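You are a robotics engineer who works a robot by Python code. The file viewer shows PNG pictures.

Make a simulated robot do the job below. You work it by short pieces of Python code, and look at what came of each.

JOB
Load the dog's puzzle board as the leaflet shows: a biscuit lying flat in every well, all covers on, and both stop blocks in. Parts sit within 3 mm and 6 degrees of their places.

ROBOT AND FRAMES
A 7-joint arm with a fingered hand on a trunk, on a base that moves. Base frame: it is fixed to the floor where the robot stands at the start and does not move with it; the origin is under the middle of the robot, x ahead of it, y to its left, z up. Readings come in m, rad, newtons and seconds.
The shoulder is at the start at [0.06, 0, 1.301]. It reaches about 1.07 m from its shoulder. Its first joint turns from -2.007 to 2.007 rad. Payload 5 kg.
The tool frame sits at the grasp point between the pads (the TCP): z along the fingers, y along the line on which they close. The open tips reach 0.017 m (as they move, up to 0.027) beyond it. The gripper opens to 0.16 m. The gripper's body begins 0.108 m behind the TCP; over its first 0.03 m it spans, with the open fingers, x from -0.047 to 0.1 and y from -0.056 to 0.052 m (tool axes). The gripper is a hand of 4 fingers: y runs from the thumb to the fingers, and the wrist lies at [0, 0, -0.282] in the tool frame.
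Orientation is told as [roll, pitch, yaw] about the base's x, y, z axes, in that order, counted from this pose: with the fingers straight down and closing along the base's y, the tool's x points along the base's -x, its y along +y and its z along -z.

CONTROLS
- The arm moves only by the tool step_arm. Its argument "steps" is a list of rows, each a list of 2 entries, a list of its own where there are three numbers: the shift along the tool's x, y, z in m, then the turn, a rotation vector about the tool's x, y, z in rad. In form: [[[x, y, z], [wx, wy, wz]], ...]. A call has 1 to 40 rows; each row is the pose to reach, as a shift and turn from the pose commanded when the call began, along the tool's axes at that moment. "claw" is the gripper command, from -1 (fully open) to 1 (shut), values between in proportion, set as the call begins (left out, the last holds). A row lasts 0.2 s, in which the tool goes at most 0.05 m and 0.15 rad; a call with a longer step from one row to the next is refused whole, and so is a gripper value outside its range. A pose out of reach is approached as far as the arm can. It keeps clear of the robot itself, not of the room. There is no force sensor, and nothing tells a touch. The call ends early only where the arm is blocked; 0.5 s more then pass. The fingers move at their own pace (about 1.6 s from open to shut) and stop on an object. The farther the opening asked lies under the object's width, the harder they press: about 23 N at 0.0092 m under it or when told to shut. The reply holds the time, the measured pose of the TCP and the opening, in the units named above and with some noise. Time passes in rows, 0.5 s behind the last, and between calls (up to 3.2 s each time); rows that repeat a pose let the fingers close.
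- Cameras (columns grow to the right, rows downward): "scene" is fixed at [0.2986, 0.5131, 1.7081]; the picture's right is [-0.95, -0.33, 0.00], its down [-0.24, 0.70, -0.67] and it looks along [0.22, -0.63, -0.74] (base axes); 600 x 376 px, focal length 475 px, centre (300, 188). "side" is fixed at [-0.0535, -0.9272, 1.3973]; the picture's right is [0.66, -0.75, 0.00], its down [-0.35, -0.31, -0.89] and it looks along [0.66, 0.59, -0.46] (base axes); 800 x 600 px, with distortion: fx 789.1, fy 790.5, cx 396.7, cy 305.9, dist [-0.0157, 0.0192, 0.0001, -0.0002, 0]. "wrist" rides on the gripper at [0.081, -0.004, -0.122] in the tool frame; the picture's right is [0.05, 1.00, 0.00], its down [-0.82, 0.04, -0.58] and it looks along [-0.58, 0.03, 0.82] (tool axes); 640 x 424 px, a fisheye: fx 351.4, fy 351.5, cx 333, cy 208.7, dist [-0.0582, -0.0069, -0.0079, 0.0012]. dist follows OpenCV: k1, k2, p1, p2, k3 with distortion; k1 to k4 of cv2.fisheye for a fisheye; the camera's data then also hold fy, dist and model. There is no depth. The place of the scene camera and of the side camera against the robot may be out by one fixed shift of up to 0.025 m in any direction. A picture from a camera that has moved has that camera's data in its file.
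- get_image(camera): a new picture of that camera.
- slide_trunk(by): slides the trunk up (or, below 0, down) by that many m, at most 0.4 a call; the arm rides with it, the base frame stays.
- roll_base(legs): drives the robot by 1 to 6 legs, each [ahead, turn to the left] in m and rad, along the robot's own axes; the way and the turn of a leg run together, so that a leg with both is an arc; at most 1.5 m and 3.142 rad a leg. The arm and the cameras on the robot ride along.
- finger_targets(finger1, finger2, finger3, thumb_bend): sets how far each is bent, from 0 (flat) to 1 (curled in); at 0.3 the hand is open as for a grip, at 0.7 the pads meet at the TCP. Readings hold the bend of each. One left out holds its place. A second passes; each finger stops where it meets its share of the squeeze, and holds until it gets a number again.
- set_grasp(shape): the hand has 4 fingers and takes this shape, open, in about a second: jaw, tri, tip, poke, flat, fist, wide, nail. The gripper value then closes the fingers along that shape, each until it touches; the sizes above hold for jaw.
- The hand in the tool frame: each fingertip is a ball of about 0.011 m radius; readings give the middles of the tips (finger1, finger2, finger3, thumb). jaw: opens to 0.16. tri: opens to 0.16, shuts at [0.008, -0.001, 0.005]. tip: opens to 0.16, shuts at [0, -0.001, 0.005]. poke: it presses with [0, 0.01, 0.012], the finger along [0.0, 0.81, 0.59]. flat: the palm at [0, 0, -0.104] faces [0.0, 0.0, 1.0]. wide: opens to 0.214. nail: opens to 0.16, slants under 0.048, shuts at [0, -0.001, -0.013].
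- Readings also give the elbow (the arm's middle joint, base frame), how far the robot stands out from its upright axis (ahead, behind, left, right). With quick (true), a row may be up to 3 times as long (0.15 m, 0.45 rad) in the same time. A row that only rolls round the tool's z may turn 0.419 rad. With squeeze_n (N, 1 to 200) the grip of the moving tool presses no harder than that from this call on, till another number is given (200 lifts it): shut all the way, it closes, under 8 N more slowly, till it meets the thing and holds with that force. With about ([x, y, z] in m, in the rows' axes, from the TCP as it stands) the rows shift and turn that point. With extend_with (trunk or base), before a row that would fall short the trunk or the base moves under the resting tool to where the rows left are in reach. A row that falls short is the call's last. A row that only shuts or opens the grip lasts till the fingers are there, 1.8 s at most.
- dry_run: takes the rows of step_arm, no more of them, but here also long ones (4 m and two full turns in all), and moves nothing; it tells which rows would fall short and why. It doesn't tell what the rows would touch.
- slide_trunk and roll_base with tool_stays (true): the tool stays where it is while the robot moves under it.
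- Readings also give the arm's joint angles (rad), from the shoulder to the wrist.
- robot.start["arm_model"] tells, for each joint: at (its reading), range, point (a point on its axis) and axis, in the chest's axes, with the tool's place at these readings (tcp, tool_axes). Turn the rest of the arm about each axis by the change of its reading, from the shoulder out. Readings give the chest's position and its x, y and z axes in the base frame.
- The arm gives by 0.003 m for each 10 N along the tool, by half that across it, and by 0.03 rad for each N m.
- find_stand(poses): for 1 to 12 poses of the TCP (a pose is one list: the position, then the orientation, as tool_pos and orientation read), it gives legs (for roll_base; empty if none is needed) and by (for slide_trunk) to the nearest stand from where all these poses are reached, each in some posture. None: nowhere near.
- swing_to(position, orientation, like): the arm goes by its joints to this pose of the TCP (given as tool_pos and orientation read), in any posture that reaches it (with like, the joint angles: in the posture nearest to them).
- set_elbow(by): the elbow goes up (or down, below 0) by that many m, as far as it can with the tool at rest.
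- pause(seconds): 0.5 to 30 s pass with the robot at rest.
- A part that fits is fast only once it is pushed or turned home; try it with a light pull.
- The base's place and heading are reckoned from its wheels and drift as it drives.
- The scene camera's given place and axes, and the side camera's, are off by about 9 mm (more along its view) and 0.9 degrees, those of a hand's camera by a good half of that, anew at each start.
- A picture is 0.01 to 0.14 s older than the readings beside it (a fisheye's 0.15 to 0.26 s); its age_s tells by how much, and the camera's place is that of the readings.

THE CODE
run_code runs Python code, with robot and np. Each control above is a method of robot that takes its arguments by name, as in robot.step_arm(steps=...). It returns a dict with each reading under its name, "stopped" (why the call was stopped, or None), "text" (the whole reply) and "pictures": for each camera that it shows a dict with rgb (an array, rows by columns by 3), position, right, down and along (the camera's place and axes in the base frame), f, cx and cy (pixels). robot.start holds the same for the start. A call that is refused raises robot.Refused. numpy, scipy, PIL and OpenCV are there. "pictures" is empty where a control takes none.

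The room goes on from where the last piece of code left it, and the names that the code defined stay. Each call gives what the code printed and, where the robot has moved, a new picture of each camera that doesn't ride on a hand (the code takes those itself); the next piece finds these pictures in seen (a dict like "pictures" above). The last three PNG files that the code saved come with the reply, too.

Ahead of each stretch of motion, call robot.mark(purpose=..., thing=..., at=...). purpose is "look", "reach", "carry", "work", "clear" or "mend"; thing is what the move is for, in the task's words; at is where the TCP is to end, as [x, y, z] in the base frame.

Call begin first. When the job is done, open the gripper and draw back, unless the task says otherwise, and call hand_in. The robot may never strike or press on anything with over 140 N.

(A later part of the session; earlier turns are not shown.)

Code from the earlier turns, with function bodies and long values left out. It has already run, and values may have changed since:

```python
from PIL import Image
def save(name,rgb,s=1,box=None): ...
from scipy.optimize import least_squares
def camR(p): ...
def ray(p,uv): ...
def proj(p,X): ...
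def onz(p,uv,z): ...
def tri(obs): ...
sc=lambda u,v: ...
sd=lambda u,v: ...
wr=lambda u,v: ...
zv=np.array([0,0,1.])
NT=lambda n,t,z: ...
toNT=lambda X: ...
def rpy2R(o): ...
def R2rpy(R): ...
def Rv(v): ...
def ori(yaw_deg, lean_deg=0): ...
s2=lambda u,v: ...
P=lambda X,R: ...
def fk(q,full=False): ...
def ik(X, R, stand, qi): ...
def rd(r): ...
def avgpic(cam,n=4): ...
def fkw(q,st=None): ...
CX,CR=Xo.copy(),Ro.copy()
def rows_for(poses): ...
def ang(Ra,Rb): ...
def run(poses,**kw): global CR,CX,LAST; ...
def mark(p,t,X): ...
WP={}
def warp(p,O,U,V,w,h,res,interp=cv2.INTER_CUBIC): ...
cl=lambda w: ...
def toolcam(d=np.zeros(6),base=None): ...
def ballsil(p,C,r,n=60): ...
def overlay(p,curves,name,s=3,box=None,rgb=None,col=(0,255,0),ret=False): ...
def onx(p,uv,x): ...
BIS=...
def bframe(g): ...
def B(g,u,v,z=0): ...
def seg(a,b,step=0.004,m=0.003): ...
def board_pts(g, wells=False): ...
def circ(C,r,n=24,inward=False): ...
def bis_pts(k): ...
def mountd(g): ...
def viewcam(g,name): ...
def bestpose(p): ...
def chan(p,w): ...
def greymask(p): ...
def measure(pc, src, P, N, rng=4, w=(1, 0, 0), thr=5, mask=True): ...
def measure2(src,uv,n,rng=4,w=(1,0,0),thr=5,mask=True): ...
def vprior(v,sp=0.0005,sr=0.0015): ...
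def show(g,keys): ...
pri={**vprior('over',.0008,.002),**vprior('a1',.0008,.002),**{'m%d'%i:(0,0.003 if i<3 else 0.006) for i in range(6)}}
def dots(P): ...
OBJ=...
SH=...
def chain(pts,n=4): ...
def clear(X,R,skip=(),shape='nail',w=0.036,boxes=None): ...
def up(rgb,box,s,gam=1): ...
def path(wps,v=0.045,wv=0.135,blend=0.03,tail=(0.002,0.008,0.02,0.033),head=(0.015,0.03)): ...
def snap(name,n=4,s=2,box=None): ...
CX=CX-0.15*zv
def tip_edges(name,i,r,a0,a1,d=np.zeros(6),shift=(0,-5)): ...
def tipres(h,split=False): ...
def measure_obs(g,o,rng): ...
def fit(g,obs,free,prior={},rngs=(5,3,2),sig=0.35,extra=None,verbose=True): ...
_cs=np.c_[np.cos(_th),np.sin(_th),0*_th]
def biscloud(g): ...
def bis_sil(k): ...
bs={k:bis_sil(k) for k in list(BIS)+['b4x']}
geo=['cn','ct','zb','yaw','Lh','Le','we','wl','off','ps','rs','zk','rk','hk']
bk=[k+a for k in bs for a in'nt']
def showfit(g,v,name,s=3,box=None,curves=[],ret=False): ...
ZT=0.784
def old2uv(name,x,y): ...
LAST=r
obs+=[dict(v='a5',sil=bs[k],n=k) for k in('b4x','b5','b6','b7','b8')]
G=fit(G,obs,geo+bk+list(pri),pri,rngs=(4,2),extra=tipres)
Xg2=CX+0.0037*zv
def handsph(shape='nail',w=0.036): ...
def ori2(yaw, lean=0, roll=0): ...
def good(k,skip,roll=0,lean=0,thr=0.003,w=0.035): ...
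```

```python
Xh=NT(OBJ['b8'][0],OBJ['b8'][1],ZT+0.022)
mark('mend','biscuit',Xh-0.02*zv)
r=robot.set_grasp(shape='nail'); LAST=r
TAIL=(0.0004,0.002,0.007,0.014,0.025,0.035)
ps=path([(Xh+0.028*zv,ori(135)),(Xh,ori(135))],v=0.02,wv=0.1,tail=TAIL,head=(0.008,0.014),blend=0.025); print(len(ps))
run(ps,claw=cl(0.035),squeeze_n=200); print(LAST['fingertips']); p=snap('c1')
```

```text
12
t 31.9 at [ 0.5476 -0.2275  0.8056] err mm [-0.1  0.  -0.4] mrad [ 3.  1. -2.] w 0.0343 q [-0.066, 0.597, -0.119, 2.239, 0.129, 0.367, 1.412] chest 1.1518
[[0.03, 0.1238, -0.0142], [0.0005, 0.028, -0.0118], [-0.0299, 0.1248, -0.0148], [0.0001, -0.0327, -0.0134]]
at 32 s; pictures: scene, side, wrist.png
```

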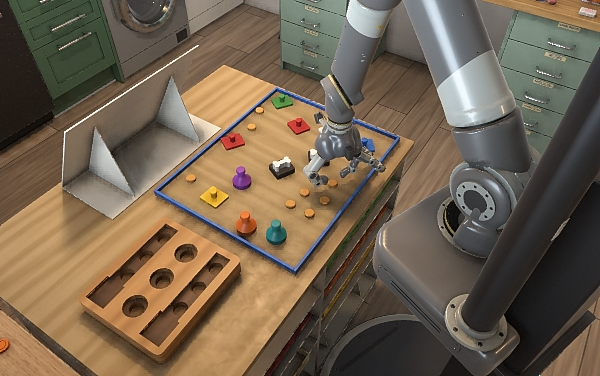

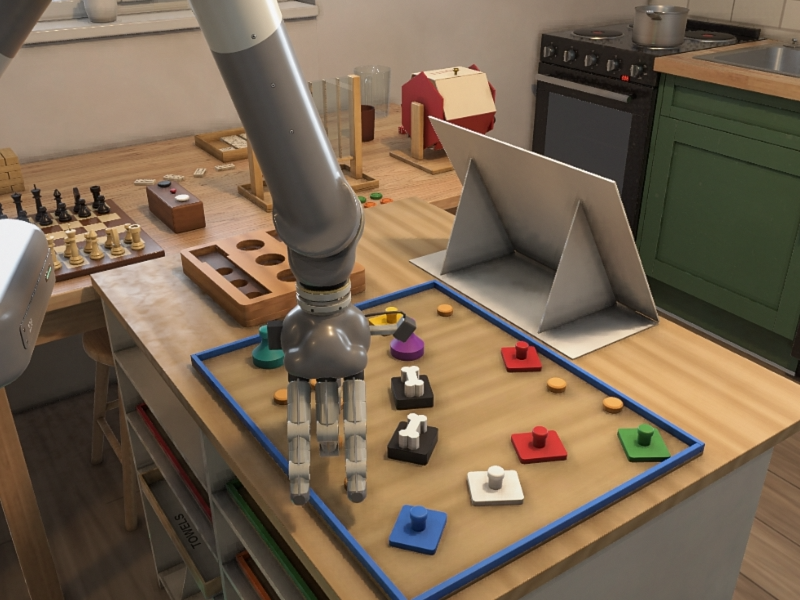

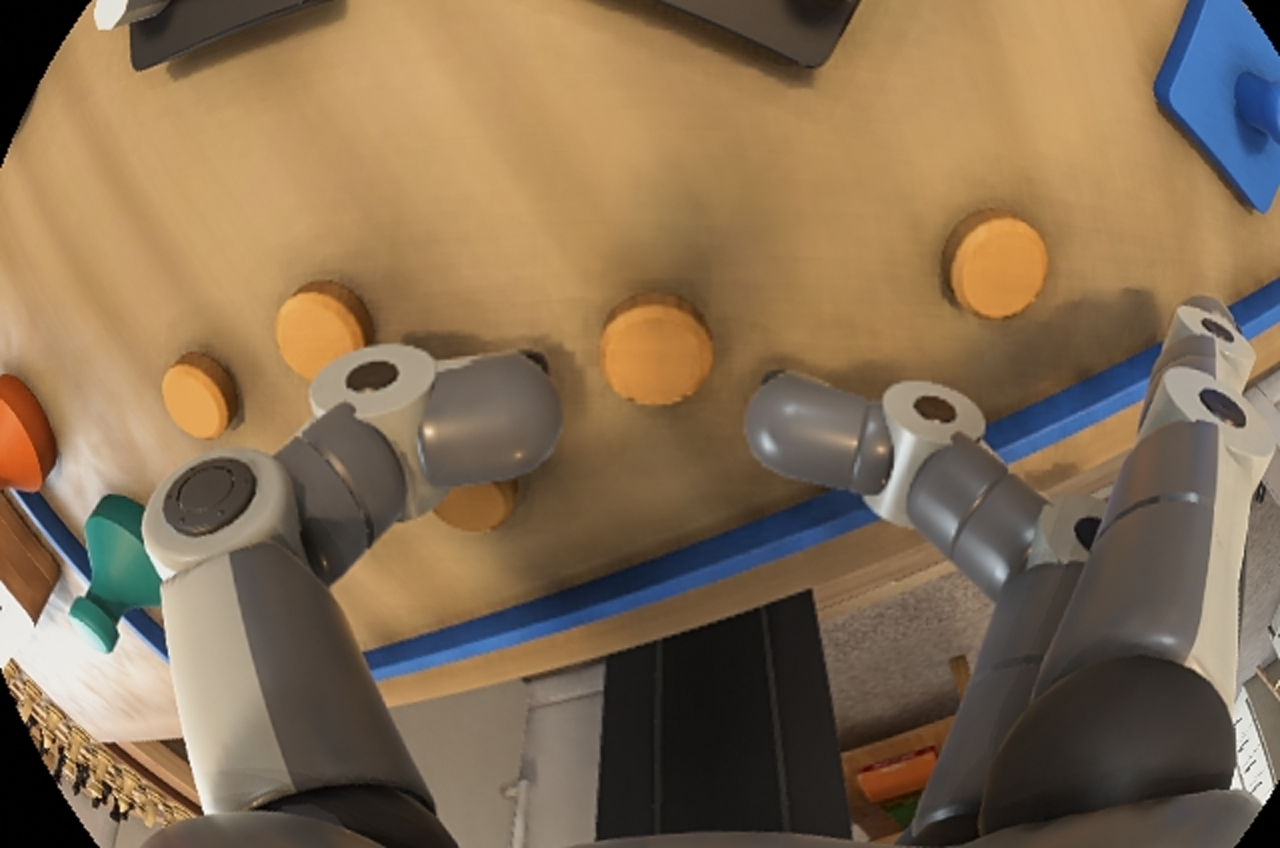

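```python
def fit(g,obs,free,prior={},rngs=(5,3,2),sig=0.35,extra=None,verbose=True):
    g=dict(g)
    for k in free: g.setdefault(k,0.)
    for rng in rngs:
        ms=[measure_obs(g,o,rng) for o in obs]
        def res(x,split=False):
            h=dict(g); h.update(zip(free,x)); out=[]; cams={v:viewcam(h,v) for v in set(o['v'] for o in obs)}; cache={}
            for o,(idx,q,n) in zip(obs,ms):
                f=o.get('sil') or o['f']
                if id(f) not in cache: cache[id(f)]=f(h) if 'sil' in o else f(h)[0]
                pb=1000*h.get(o.get('pb','pbk' if 'sil' in o else 'pbb'),0)
                e=(((proj(cams[o['v']],cache[id(f)][idx])-q)*n).sum(1)+pb)/o.get('sig',sig) if len(idx) else np.zeros(0)
                out.append(e if split else np.sign(e)*np.sqrt(2*np.log1p(e*e/2))*o.get('wt',0.5))
            if split: return out
            out.append(np.array([(h[k]-m)/s for k,(m,s) in prior.items()]))
            if extra: out.append(extra(h))
            return np.concatenate(out)
        s=least_squares(res,[g[k] for k in free],x_scale=1e-3,method='trf',max_nfev=20); g.update(zip(free,s.x))
    C=np.linalg.pinv(s.jac.T@s.jac); g['_sd']=dict(zip(free,np.sqrt(np.diag(C)))); g['_ms']=list(zip([o['v'] for o in obs],ms))
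    if verbose: print(' '.join(f"{o['v']}/{o.get('n','')}:{len(e)},{np.median(np.abs(e))*o.get('sig',sig)*1.48:.2f}" for o,e in zip(obs,res(s.x,True)) if len(e)))
    return g
def biscloud(g): return np.vstack([_cs*r_+z*zv for r_,z in((g['rk']-0.0016,0),(g['rk'],-0.0018),(g['rk'],-g['hk']+0.0018),(g['rk']-0.0016,-g['hk']))])
bs['b4y']=bis_sil('b4y'); G['b4yn'],G['b4yt']=G['b4xn'],G['b4xt']
obs+=[dict(v='c1',sil=bs[k],n=k) for k in('b4y','b5','b7','b8','b9')]; pri.update(vprior('c1')); bk+=['b4yn','b4yt']; geo+=['pbk']
G=fit(G,obs,geo+bk+list(pri),pri,rngs=(4,2),extra=tipres)
show(G,geo); show(G,['m%d'%i for i in range(6)]+list(vprior('c1'))); show(G,bk)
def intool(g,v,X): c=viewcam(g,v); return c['Rt'].T@(X-c['Xt'])
d=intool(G,'c1',NT(G['b8n'],G['b8t'],G['zk'])); print('in tool',(d*1000).round(1))
Xg=CX+CR@np.array([d[0],d[1]+0.0007,0]); Xg[2]=G['zk']-G['hk']+0.0015; print(toNT(Xg))
run(path([(Xg,CR)],v=0.01,tail=(0.001,0.004,0.008),head=(0.006,))); print(LAST['fingertips']); p=snap('c2',3,0)
Image.fromarray(up(WP['c2']['rgb'],(180,120,490,270),5)).save('c1.png')
```

```text
over/board:239,0.21 a1/board:306,0.13 a2/board:178,0.13 over/b1:33,0.29 over/b2:36,0.47 over/b3:26,0.12 over/b4:36,0.22 over/b5:36,0.31 over/b6:36,0.19 over/b7:36,0.11 over/b8:36,0.25 over/b9:30,0.18 a1/b4:36,0.20 a1/b5:36,0.15 a1/b6:36,0.27 a1/b7:36,0.26 a1/b8:36,0.18 a1/b9:36,0.09 a2/b4:36,0.39 a2/b5:24,0.53 a2/b6:24,0.46 a3/b4x:14,0.59 a3/b5:23,0.48 a3/b6:31,0.34 a3/b8:27,0.26 a4/b4x:31,0.44 a4/b5:18,0.36 a4/b6:34,0.41 a4/b8:25,0.35 a5/b4x:35,0.37 a5/b5:36,0.31 a5/b6:17,0.49 a5/b7:26,0.33 a5/b8:29,0.44 c1/b4y:33,0.24 c1/b5:22,0.28 c1/b7:15,0.40 c1/b8:35,0.37 c1/b9:33,0.54
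cn=701.9(1.0) ct=244.1(1.5) zb=822.8(1.4) yaw=17.9(2.5) Lh=116.3(0.6) Le=58.9(0.8) we=25.6(0.2) wl=19.7(0.1) off=75.5(0.3) ps=78.0(0.4) rs=25.5(0.1) zk=795.8(0.7) rk=12.4(0.1) hk=10.2(0.2) pbk=0.9(0.1)
m0=-2.7(0.5) m1=0.1(0.4) m2=-1.5(0.5) m3=0.2(1.5) m4=3.7(1.8) m5=2.6(2.3) c1_0=0.2(0.4) c1_1=-0.7(0.4) c1_2=-0.2(0.4) c1_3=0.2(1.4) c1_4=0.1(1.4) c1_5=-0.0(1.2)
b1n=872.0(0.8) b1t=-33.0(0.8) b2n=865.4(0.9) b2t=-292.4(1.0) b3n=892.0(1.0) b3t=-368.3(1.2) b4n=650.3(0.5) b4t=-91.6(0.4) b5n=593.3(0.5) b5t=-157.1(0.4) b6n=545.6(0.6) b6t=-104.4(0.4) b7n=535.7(0.6) b7t=-161.2(0.4) b8n=548.9(0.6) b8t=-225.8(0.4) b9n=533.2(0.7) b9t=-306.8(0.6) b4xn=599.9(0.5) b4xt=-103.8(0.4) b4yn=601.6(0.5) b4yt=-103.6(0.5)
in tool [-0.  -2.8 10.2]
[ 0.54875737 -0.22572088  0.78707458]
t 33.0 at [ 0.5501 -0.2246  0.788 ] err mm [1.3 1.1 0.9] mrad [ 3.  1. -2.] w 0.0346 q [-0.061, 0.646, -0.103, 2.229, 0.154, 0.325, 1.419] chest 1.1518
[[0.03, 0.1238, -0.0142], [0.0005, 0.028, -0.0118], [-0.0303, 0.1234, -0.0148], [-0.0004, -0.0311, -0.014]]
at 33 s; pictures: scene, side, c1.png
```

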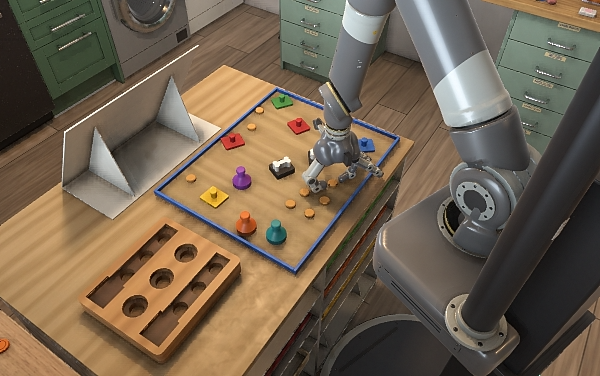

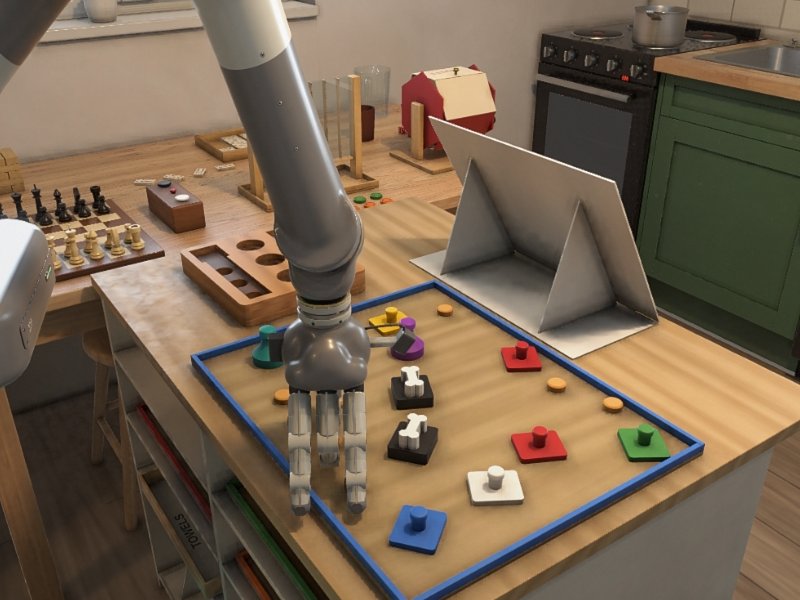

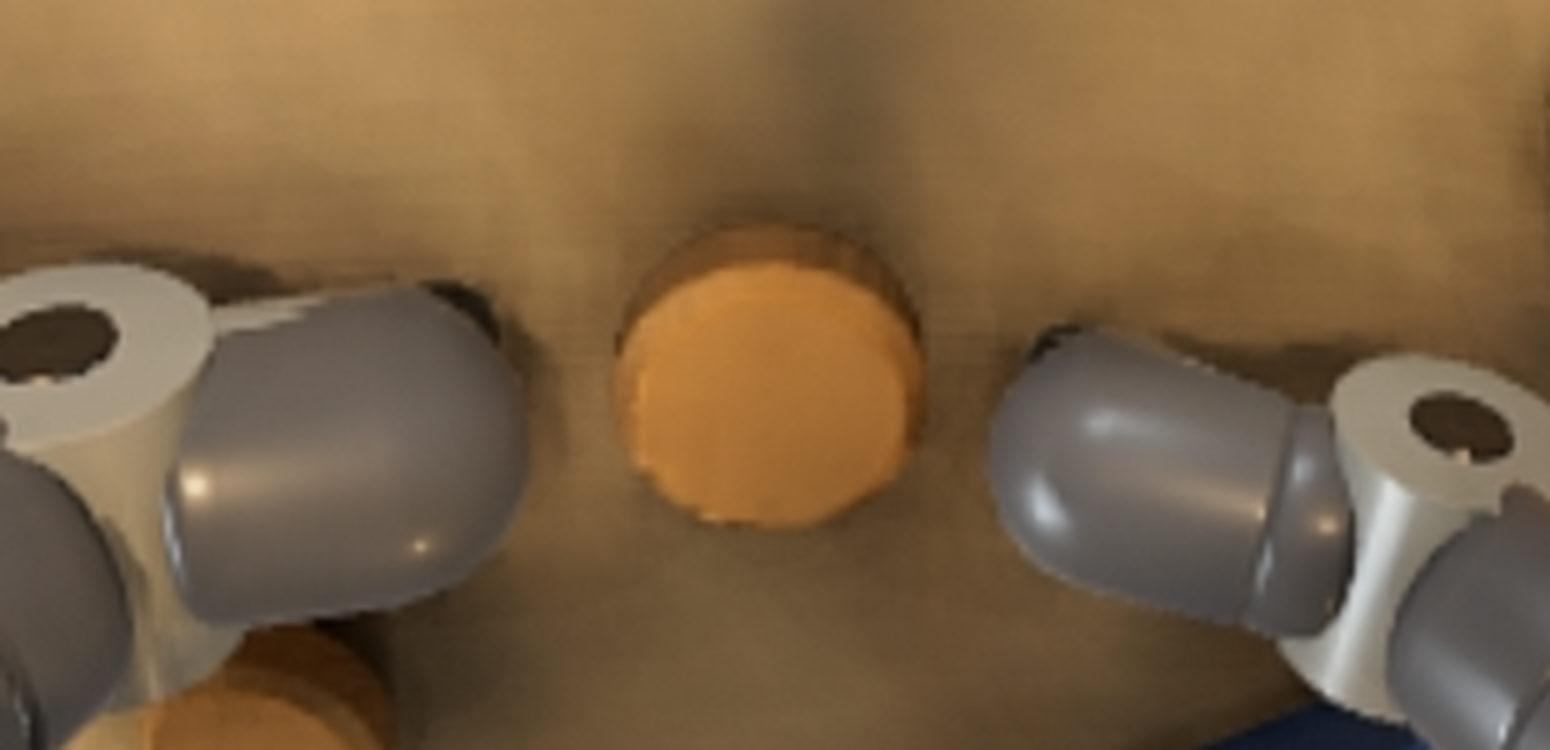

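```python
Xg=CX+CR@np.array([0.0007,0,0.0012])
run([(Xg,CR),(Xg,CR),(Xg,CR)],claw=1,squeeze_n=5); print(LAST['fingertips']); p=snap('c3',3,0)
Image.fromarray(up(WP['c3']['rgb'],(180,120,490,270),5)).save('c1.png')
```

```text
t 34.1 at [ 0.5492 -0.2257  0.7871] err mm [-0.1  0.3  1.2] mrad [ 2.  1. -2.] w 0.0222 q [-0.058, 0.651, -0.103, 2.225, 0.155, 0.321, 1.415] chest 1.1517
[[0.0301, 0.1224, -0.0123], [0.0001, 0.0203, -0.0118], [-0.0299, 0.123, -0.0139], [0.0002, -0.0256, -0.0138]]
at 34 s; pictures: scene, side, c1.png
```

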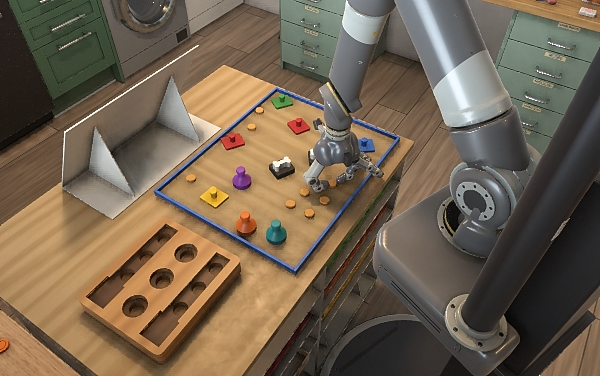

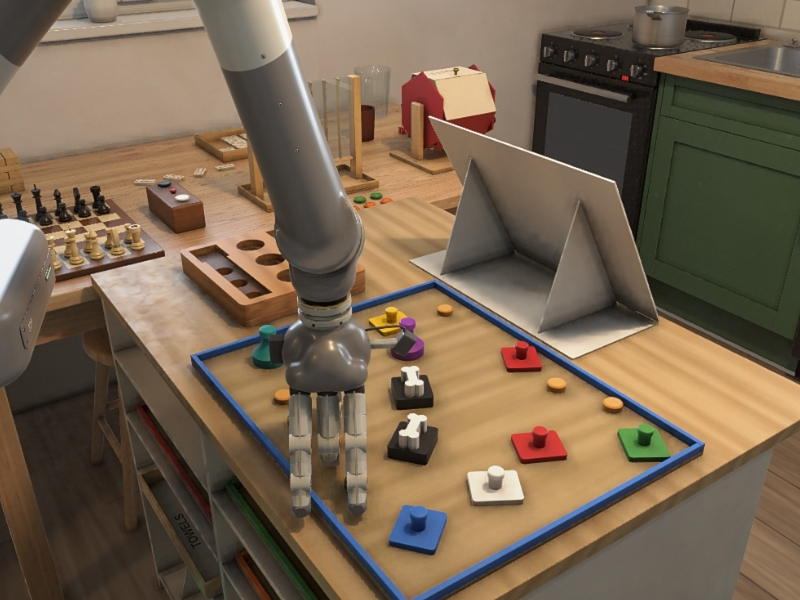

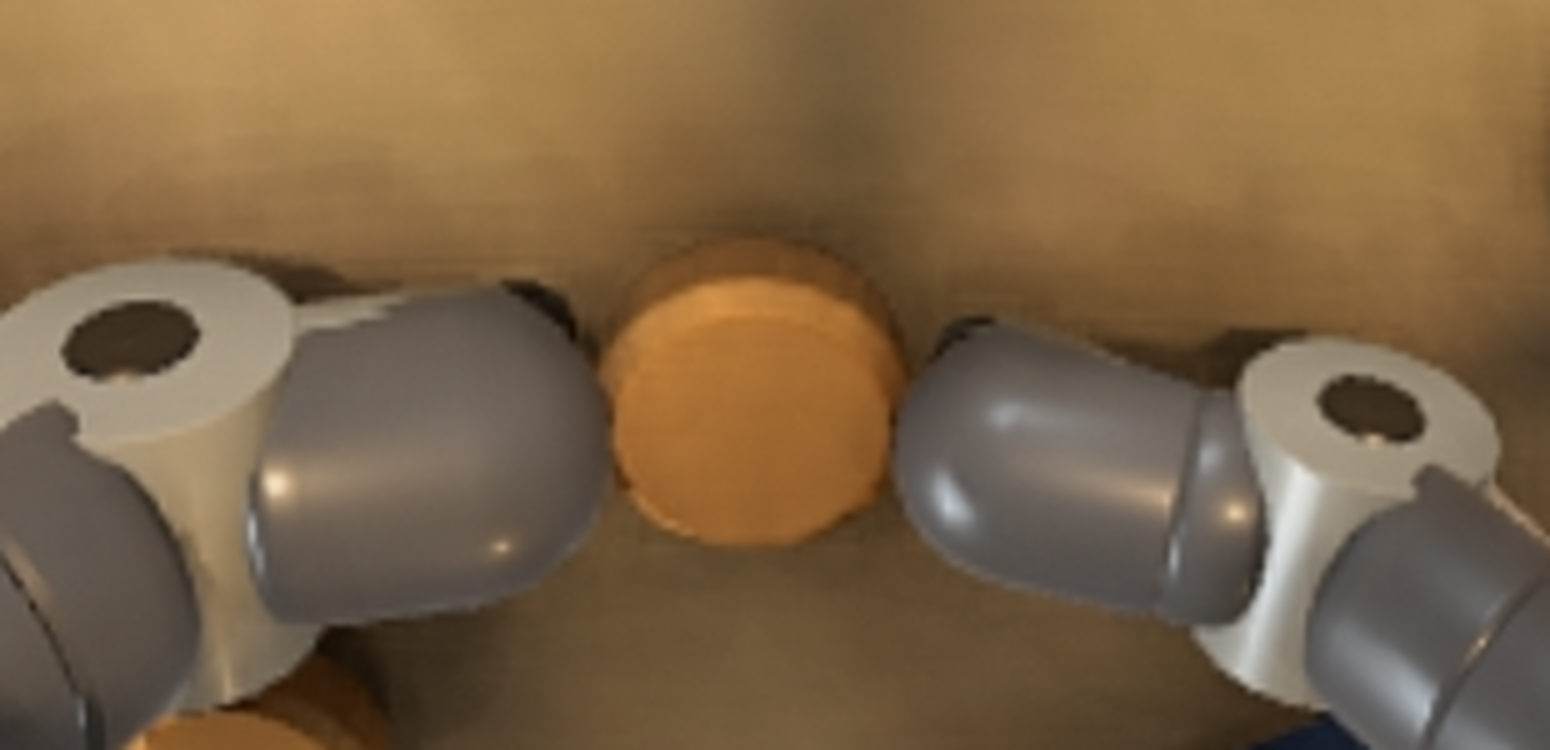

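```python
mark('carry','biscuit',B(G,0.027,-G['off'],0.003)[0])
run([(CX+dz*zv,CR) for dz in(0.004,0.011,0.019,0.027,0.033,0.035)]); print(LAST['fingertips'])
p=snap('c4',3,0)
Image.fromarray(up(WP['c4']['rgb'],(180,100,490,270),5)).save('c1.png')
```

```text
t 35.6 at [ 0.5516 -0.2247  0.8206] err mm [ 2.2  1.3 -0.3] mrad [ 2.  1. -2.] w 0.0179 q [-0.079, 0.559, -0.124, 2.241, 0.093, 0.41, 1.433] chest 1.1514
[[0.0302, 0.1006, 0.0019], [0.0003, 0.0181, -0.0128], [-0.0302, 0.0999, 0.0022], [0.0, -0.0238, -0.0129]]
at 36 s; pictures: scene, side, c1.png
```

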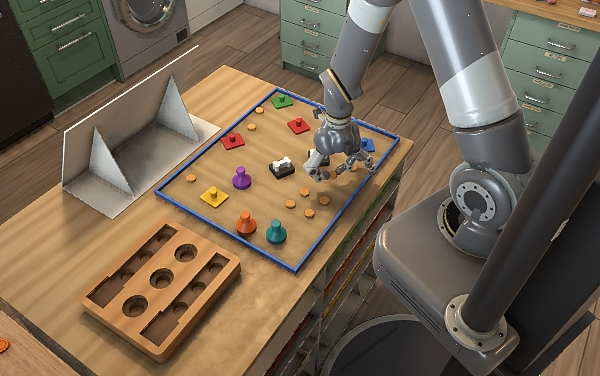

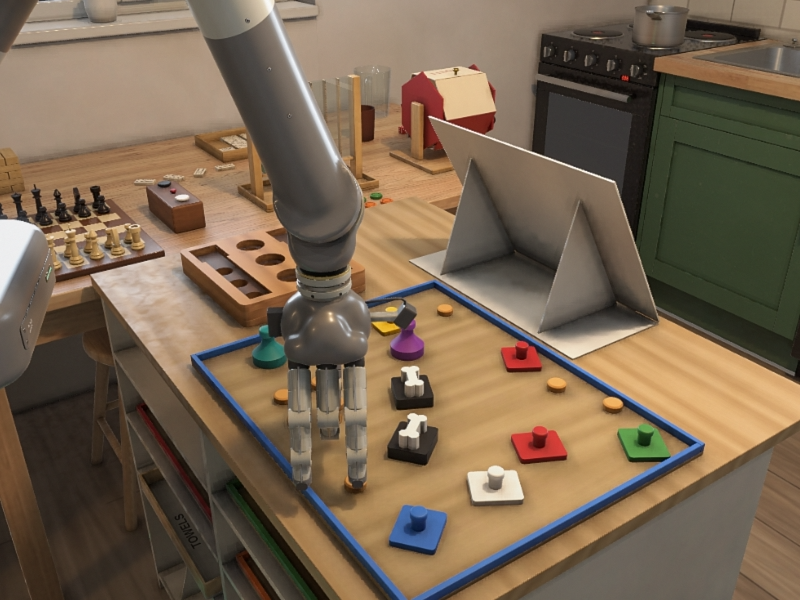

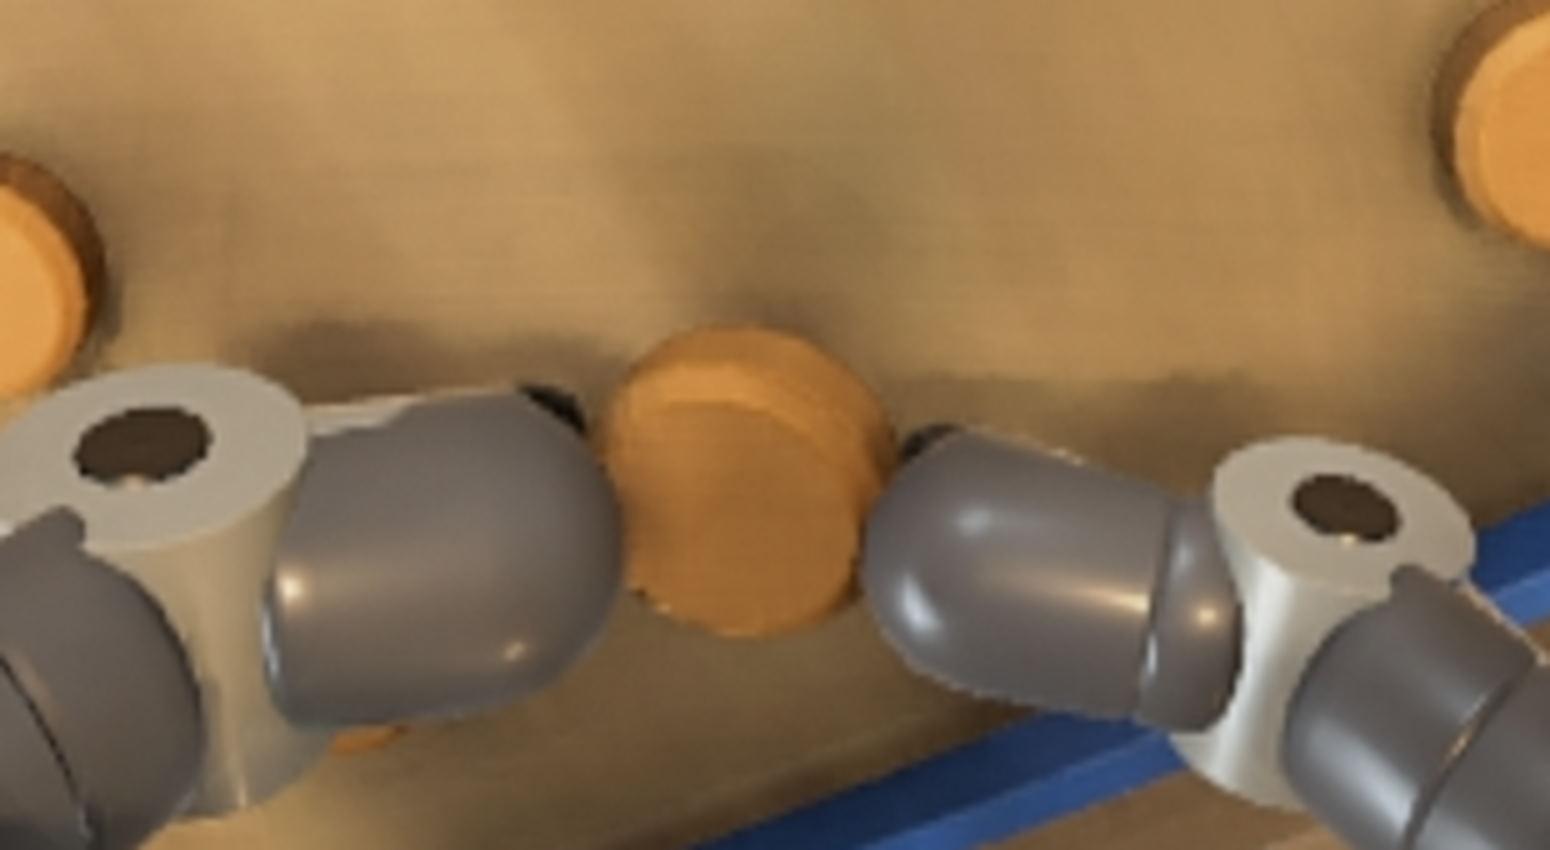

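```python
def held_fit(v,x0=(0,-0.002,-0.003,0,0),rngs=(6,3,2),draw=True):
    pc=toolcam(mountd(G),WP[v]); src=WP[v]; x=np.array(x0,float); cl_=biscloud(G)*[1,1,-1]-[0,0,G['hk']/2]
    def cloud(x): return x[:3]+cl_@Rv([x[3],x[4],0]).T
    th=np.linspace(0,2*np.pi,48,endpoint=False); nn=np.c_[np.cos(th),np.sin(th)]
    for rng in rngs:
        uv=proj(pc,cloud(x)); idx=np.argmax(uv@nn.T,0); q,n,ok=measure2(src,uv[idx],nn,rng,(1,-.6,-1),3,True)
        f=lambda x:np.r_[(((proj(pc,cloud(x)[idx])-q)*n).sum(1)+G['pbk']*1000)[ok]/0.5,(x[3:]-x0[3:])/0.15]
        x=least_squares(f,x,x_scale=[1e-3]*3+[.05]*2,loss='soft_l1').x
    im=overlay(pc,[cloud(x)[i*72:i*72+72] for i in(0,1,2)],None,8,(280,140,390,250),ret=True) if draw else None
    return x,im
pc=toolcam(mountd(G))
# top face outline points read from the enlarged picture
tf=np.array([(705,399),(770,415),(825,462),(857,525),(850,580),(810,620),(745,637),(680,620),(635,425),(660,405)])/5+(180,100)-0.4
def f(x):
    c=x[:3]+(_cs*(G['rk']-0.0016)-[0,0,G['hk']/2])@Rv([x[3],x[4],0]).T; c2=np.vstack([c,(c+np.roll(c,1,0))/2]); uv=proj(pc,c2); return np.array([np.sqrt(((uv-u)**2).sum(1).min()+0.3) for u in tf])
x=least_squares(f,[0,-0.002,-0.003,-0.2,0.1],x_scale=[1e-3]*3+[.05]*2).x; print((x[:3]*1000).round(1),np.degrees(x[3:]).round(1))
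x,im=held_fit('c4',x); print((x[:3]*1000).round(1),np.degrees(x[3:]).round(1))
x2,im2=held_fit('c3',(0,-0.002,-0.004,0,0)); print((x2[:3]*1000).round(1),np.degrees(x2[3:]).round(1))
Image.fromarray(np.hstack([im,im2])).save('c1.png'); print(LAST['bend'])
print(robot.dry_run(steps=[[[0,0,0.001],[0,0,0]]])['text'])
```

```text
[ 0.2 -2.1 -4.3] [-16.2  -1.8]
[-0.1 -2.1 -2.4] [-19.9  -4.2]
[-1.8 -0.6 -1.8] [ 4.3 -6. ]
[0.23, 0.72, 0.23, 0.55]
every row is in reach
fingertips at the last pose, as now bent (base frame): [[0.429, -0.444, 0.818], [0.466, -0.365, 0.833], [0.387, -0.402, 0.818], [0.495, -0.335, 0.833]]
at 36 s; pictures: scene, side, c1.png
```

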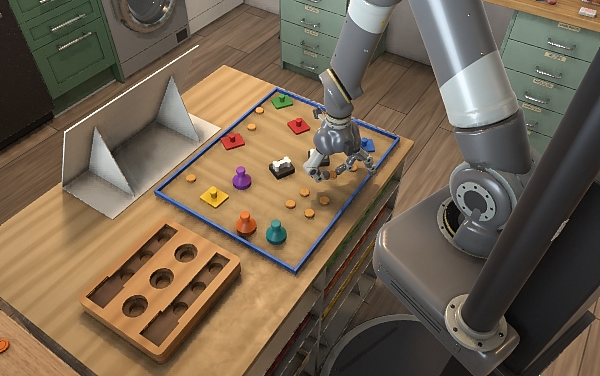

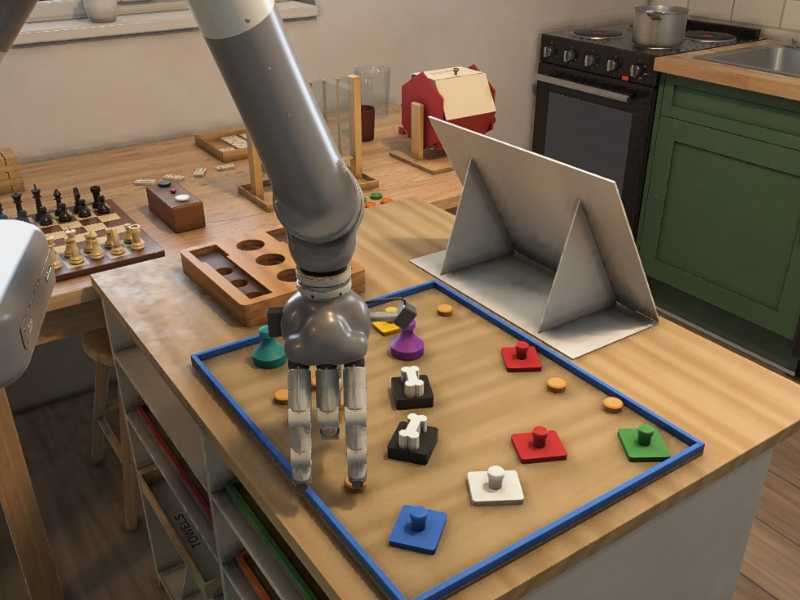

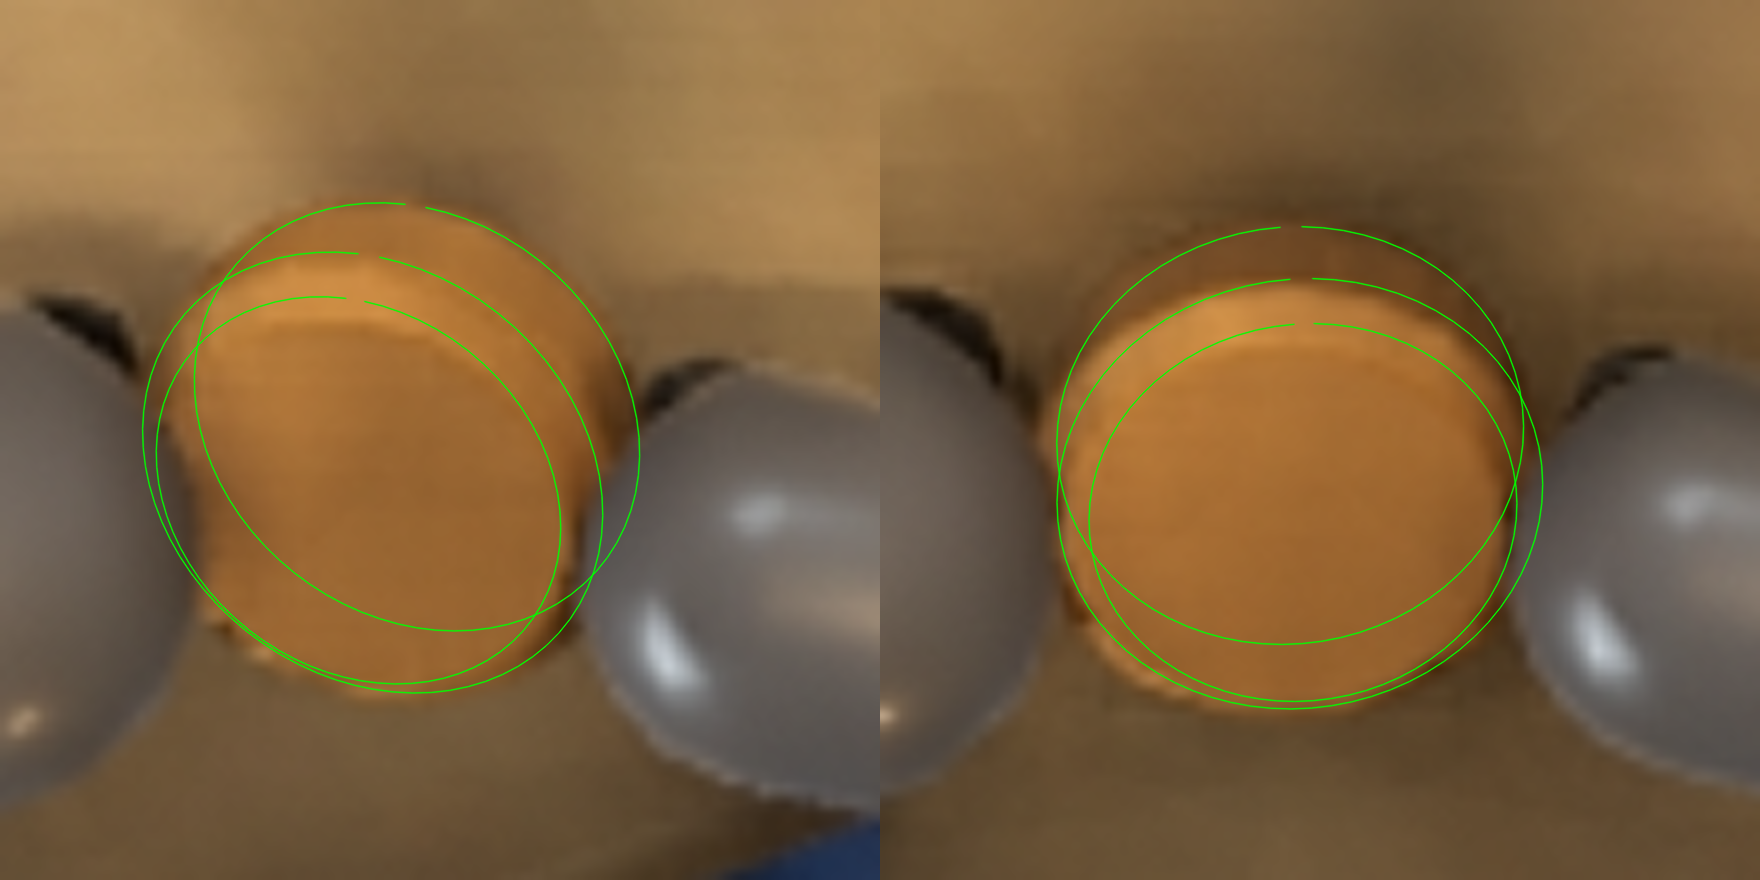

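```python
ZT=0.785
Wc=B(G,G['u1'],-G['off'],0)[0]; print(toNT(Wc))
Xh=Wc+0.03*zv; Xh-=CR@np.array([0,-0.002,0])
X1=CX.copy(); X1[2]=0.878; X1+=NT(0.01,0.06,0); X2=Xh.copy(); X2[2]=0.878; X2+=NT(0,-0.0,0)
ps=path([(X1,CR),(X2,CR),(Xh,CR)],v=0.04,tail=TAIL,head=(0.01,0.02,0.03),blend=0.04); print(len(ps),min(clear(X,R,['b8'],'nail',0.02) for X,R in ps))
run(ps,claw=cl(0.0135)); print(LAST['fingertips'],LAST['bend']); p=snap('c5')
```

```text
[0.62798767 0.15325786 0.82279122]
17 (np.float64(0.018005404301755838), 'teal')
t 39.2 at [0.6274 0.1512 0.8519] err mm [ 0.4 -0.4 -0.9] mrad [ 2.  2. -2.] w 0.0169 q [-0.939, 0.625, -0.15, 1.948, -0.007, 0.674, 2.253] chest 1.1514
[[0.0302, 0.1006, 0.0019], [0.0007, 0.0188, -0.0105], [-0.0302, 0.0999, 0.0022], [0.0001, -0.0224, -0.0129]] [0.23, 0.71, 0.23, 0.55]
at 39 s; pictures: scene, side, wrist.png
```

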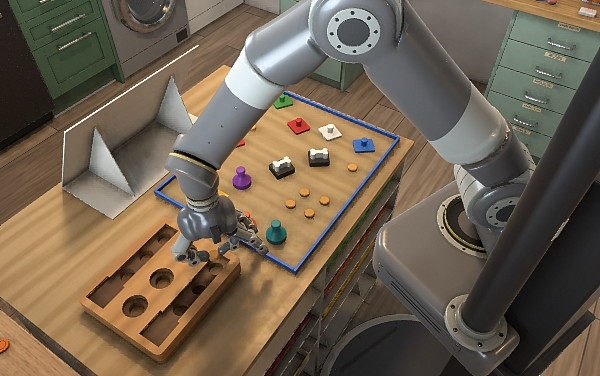

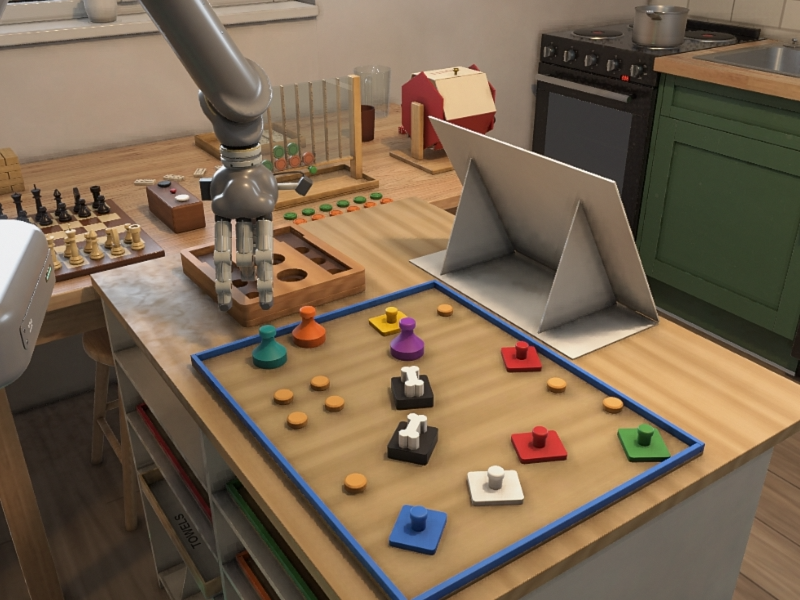

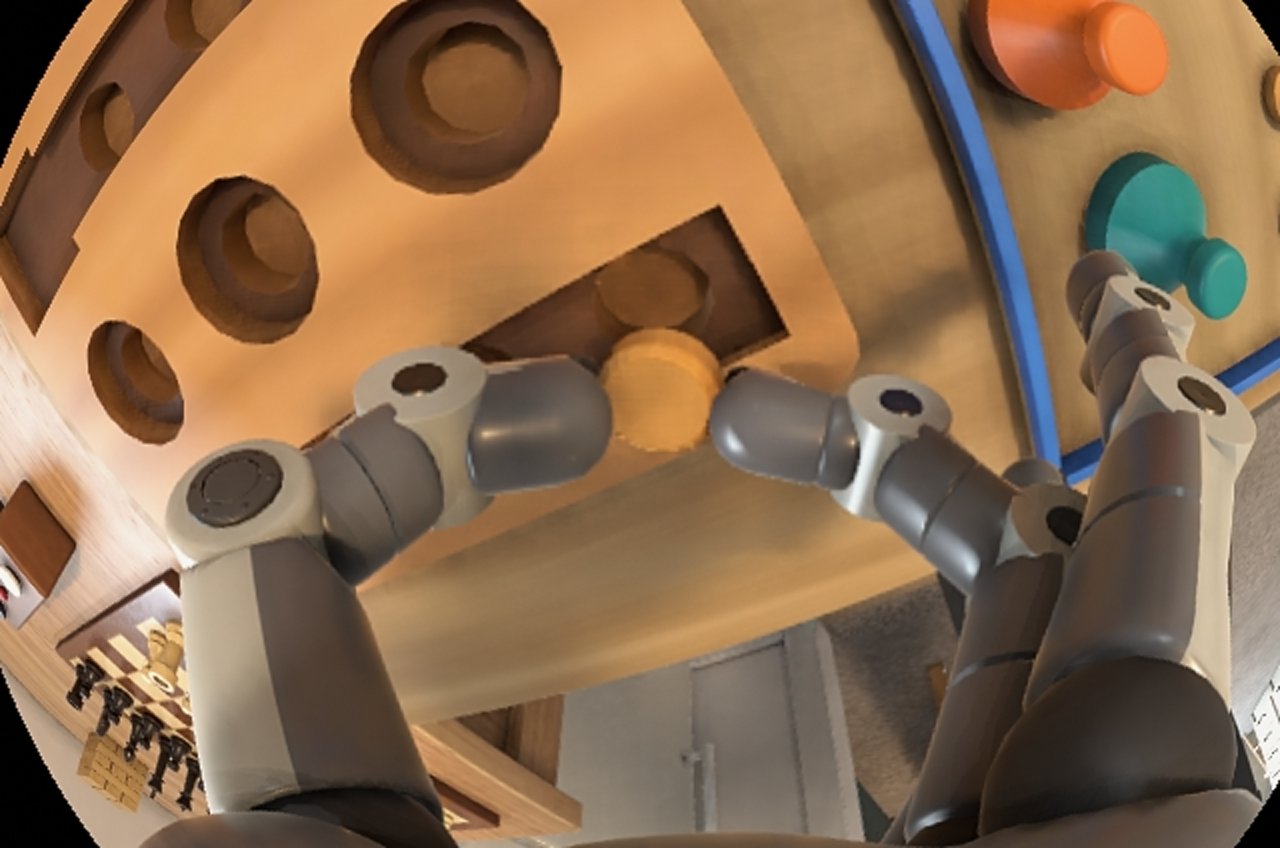

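```python
def wellc(g):
    return [(g['u1']+i*g['pw'],s*g['off']) for s in(-1,1) for i in range(3)]+[(i*g['ps'],0) for i in(-1,0,1)]
def well_pts(g):
    P=[];N=[]
    for u,v in wellc(g):
        a,b=circ(B(g,u,v,-g['dz'])[0],g['rw'],24); P.append(a);N.append(b)
    return np.vstack(P),np.vstack(N)
def seen_through(g,P,N,pc,m=0.0012):
    # keep points whose ray leaves through an opening of the board's top
    d=pc['position']-P; Q=P+d*((g['zb']-P[:,2])/d[:,2])[:,None]; O,U,V=bframe(g); u=(Q-O)@U; v=(Q-O)@V
    ok=(np.abs(u)<g['Lh']-m)&(np.abs(np.abs(v)-g['off'])<np.where(u>g['Lh']-g['Le']+m,g['we'],g['wl'])-m)
    for i in(-1,0,1): ok|=np.hypot(u-i*g['ps'],v)<g['rs']-m
    return ok
def endfloor(g):
    c=np.linspace(-1,1,10); P=np.vstack([B(g,g['Lh'],s*g['off']+c*0.02,-g['dz']) for s in(-1,1)]); return P,np.tile(-bframe(g)[1],(20,1))
pri.update(vprior('c5')); obs+=[dict(v='c5',f=board_pts,n='board',sel=lambda g,P,N,pc:np.hypot(*(proj(pc,P)-(330,195)).T)>40)]
G=fit(G,obs,geo+bk+list(pri)+['pbb'],pri,rngs=(6,2),extra=tipres,verbose=False); geo+=['pbb']
show(G,geo); show(G,['m%d'%i for i in range(6)]+list(vprior('c5')))
wo=[dict(v=v,f=well_pts,n='wells',w=(0.6,0,-1.2),thr=1.5,sel=seen_through,mask=False,pb='pbw') for v in('over','a1','a2')]+[dict(v='c5',f=well_pts,n='wells',w=(0.6,0,-1.2),thr=1.5,sel=lambda g,P,N,pc:seen_through(g,P,N,pc)&(proj(pc,P)[:,1]<160),mask=False,pb='pbw')]
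G=fit(G,wo,['dz','rw','u1','pw'],{},rngs=(5,3,2)); show(G,['dz','rw','u1','pw'])
showfit(G,'c5','c1.png',4,(0,0,420,240),dots(board_pts(G)[0])+dots(well_pts(G)[0]))
```

```text
cn=701.6(0.7) ct=244.9(0.8) zb=820.9(0.9) yaw=17.4(1.7) Lh=116.6(0.4) Le=59.2(0.6) we=26.0(0.2) wl=19.9(0.1) off=75.8(0.2) ps=78.0(0.2) rs=25.8(0.1) zk=796.0(0.6) rk=12.4(0.1) hk=10.3(0.2) pbk=0.9(0.1) pbb=0.1(0.1)
m0=-2.5(0.5) m1=-0.3(0.3) m2=-1.3(0.5) m3=-1.8(1.2) m4=2.3(1.5) m5=1.9(1.7) c5_0=0.1(0.4) c5_1=0.0(0.4) c5_2=0.4(0.4) c5_3=0.5(1.2) c5_4=0.3(1.3) c5_5=0.8(1.1)
over/wells:126,0.60 a1/wells:137,0.51 a2/wells:102,0.32 c5/wells:79,0.81
dz=13.1(0.2) rw=15.6(0.1) u1=-86.7(0.2) pw=57.9(0.1)
at 39 s; pictures: c1.png
```

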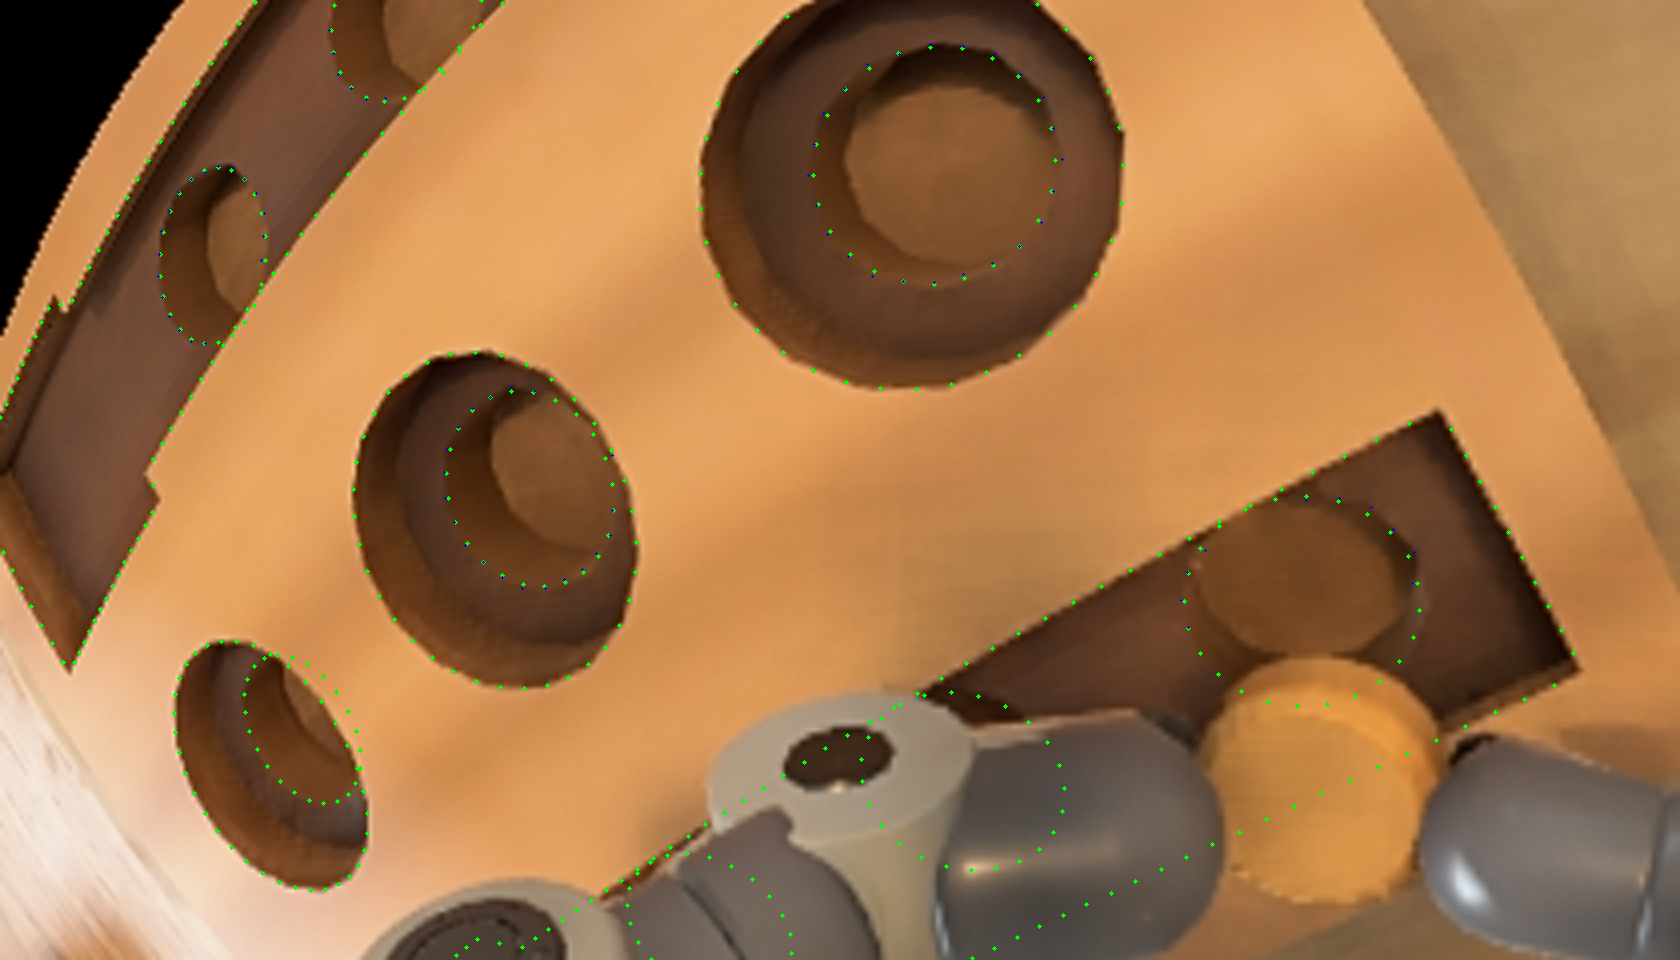

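```python
def held_show(v,x,s=8):
    pc=toolcam(mountd(G),WP[v]); c=x[:3]+(biscloud(G)*[1,1,-1]-[0,0,G['hk']/2])@Rv([x[3],x[4],0]).T
    return np.hstack([up(WP[v]['rgb'],(285,150,375,240),s),overlay(pc,[c[i*72:i*72+72] for i in(0,1,2)],None,s,(285,150,375,240),ret=True)])
Image.fromarray(held_show('c5',np.array([0,-0.0015,-0.0025,-0.25,0.0]))).save('c1.png')
```

```text
at 39 s; pictures: c1.png
```

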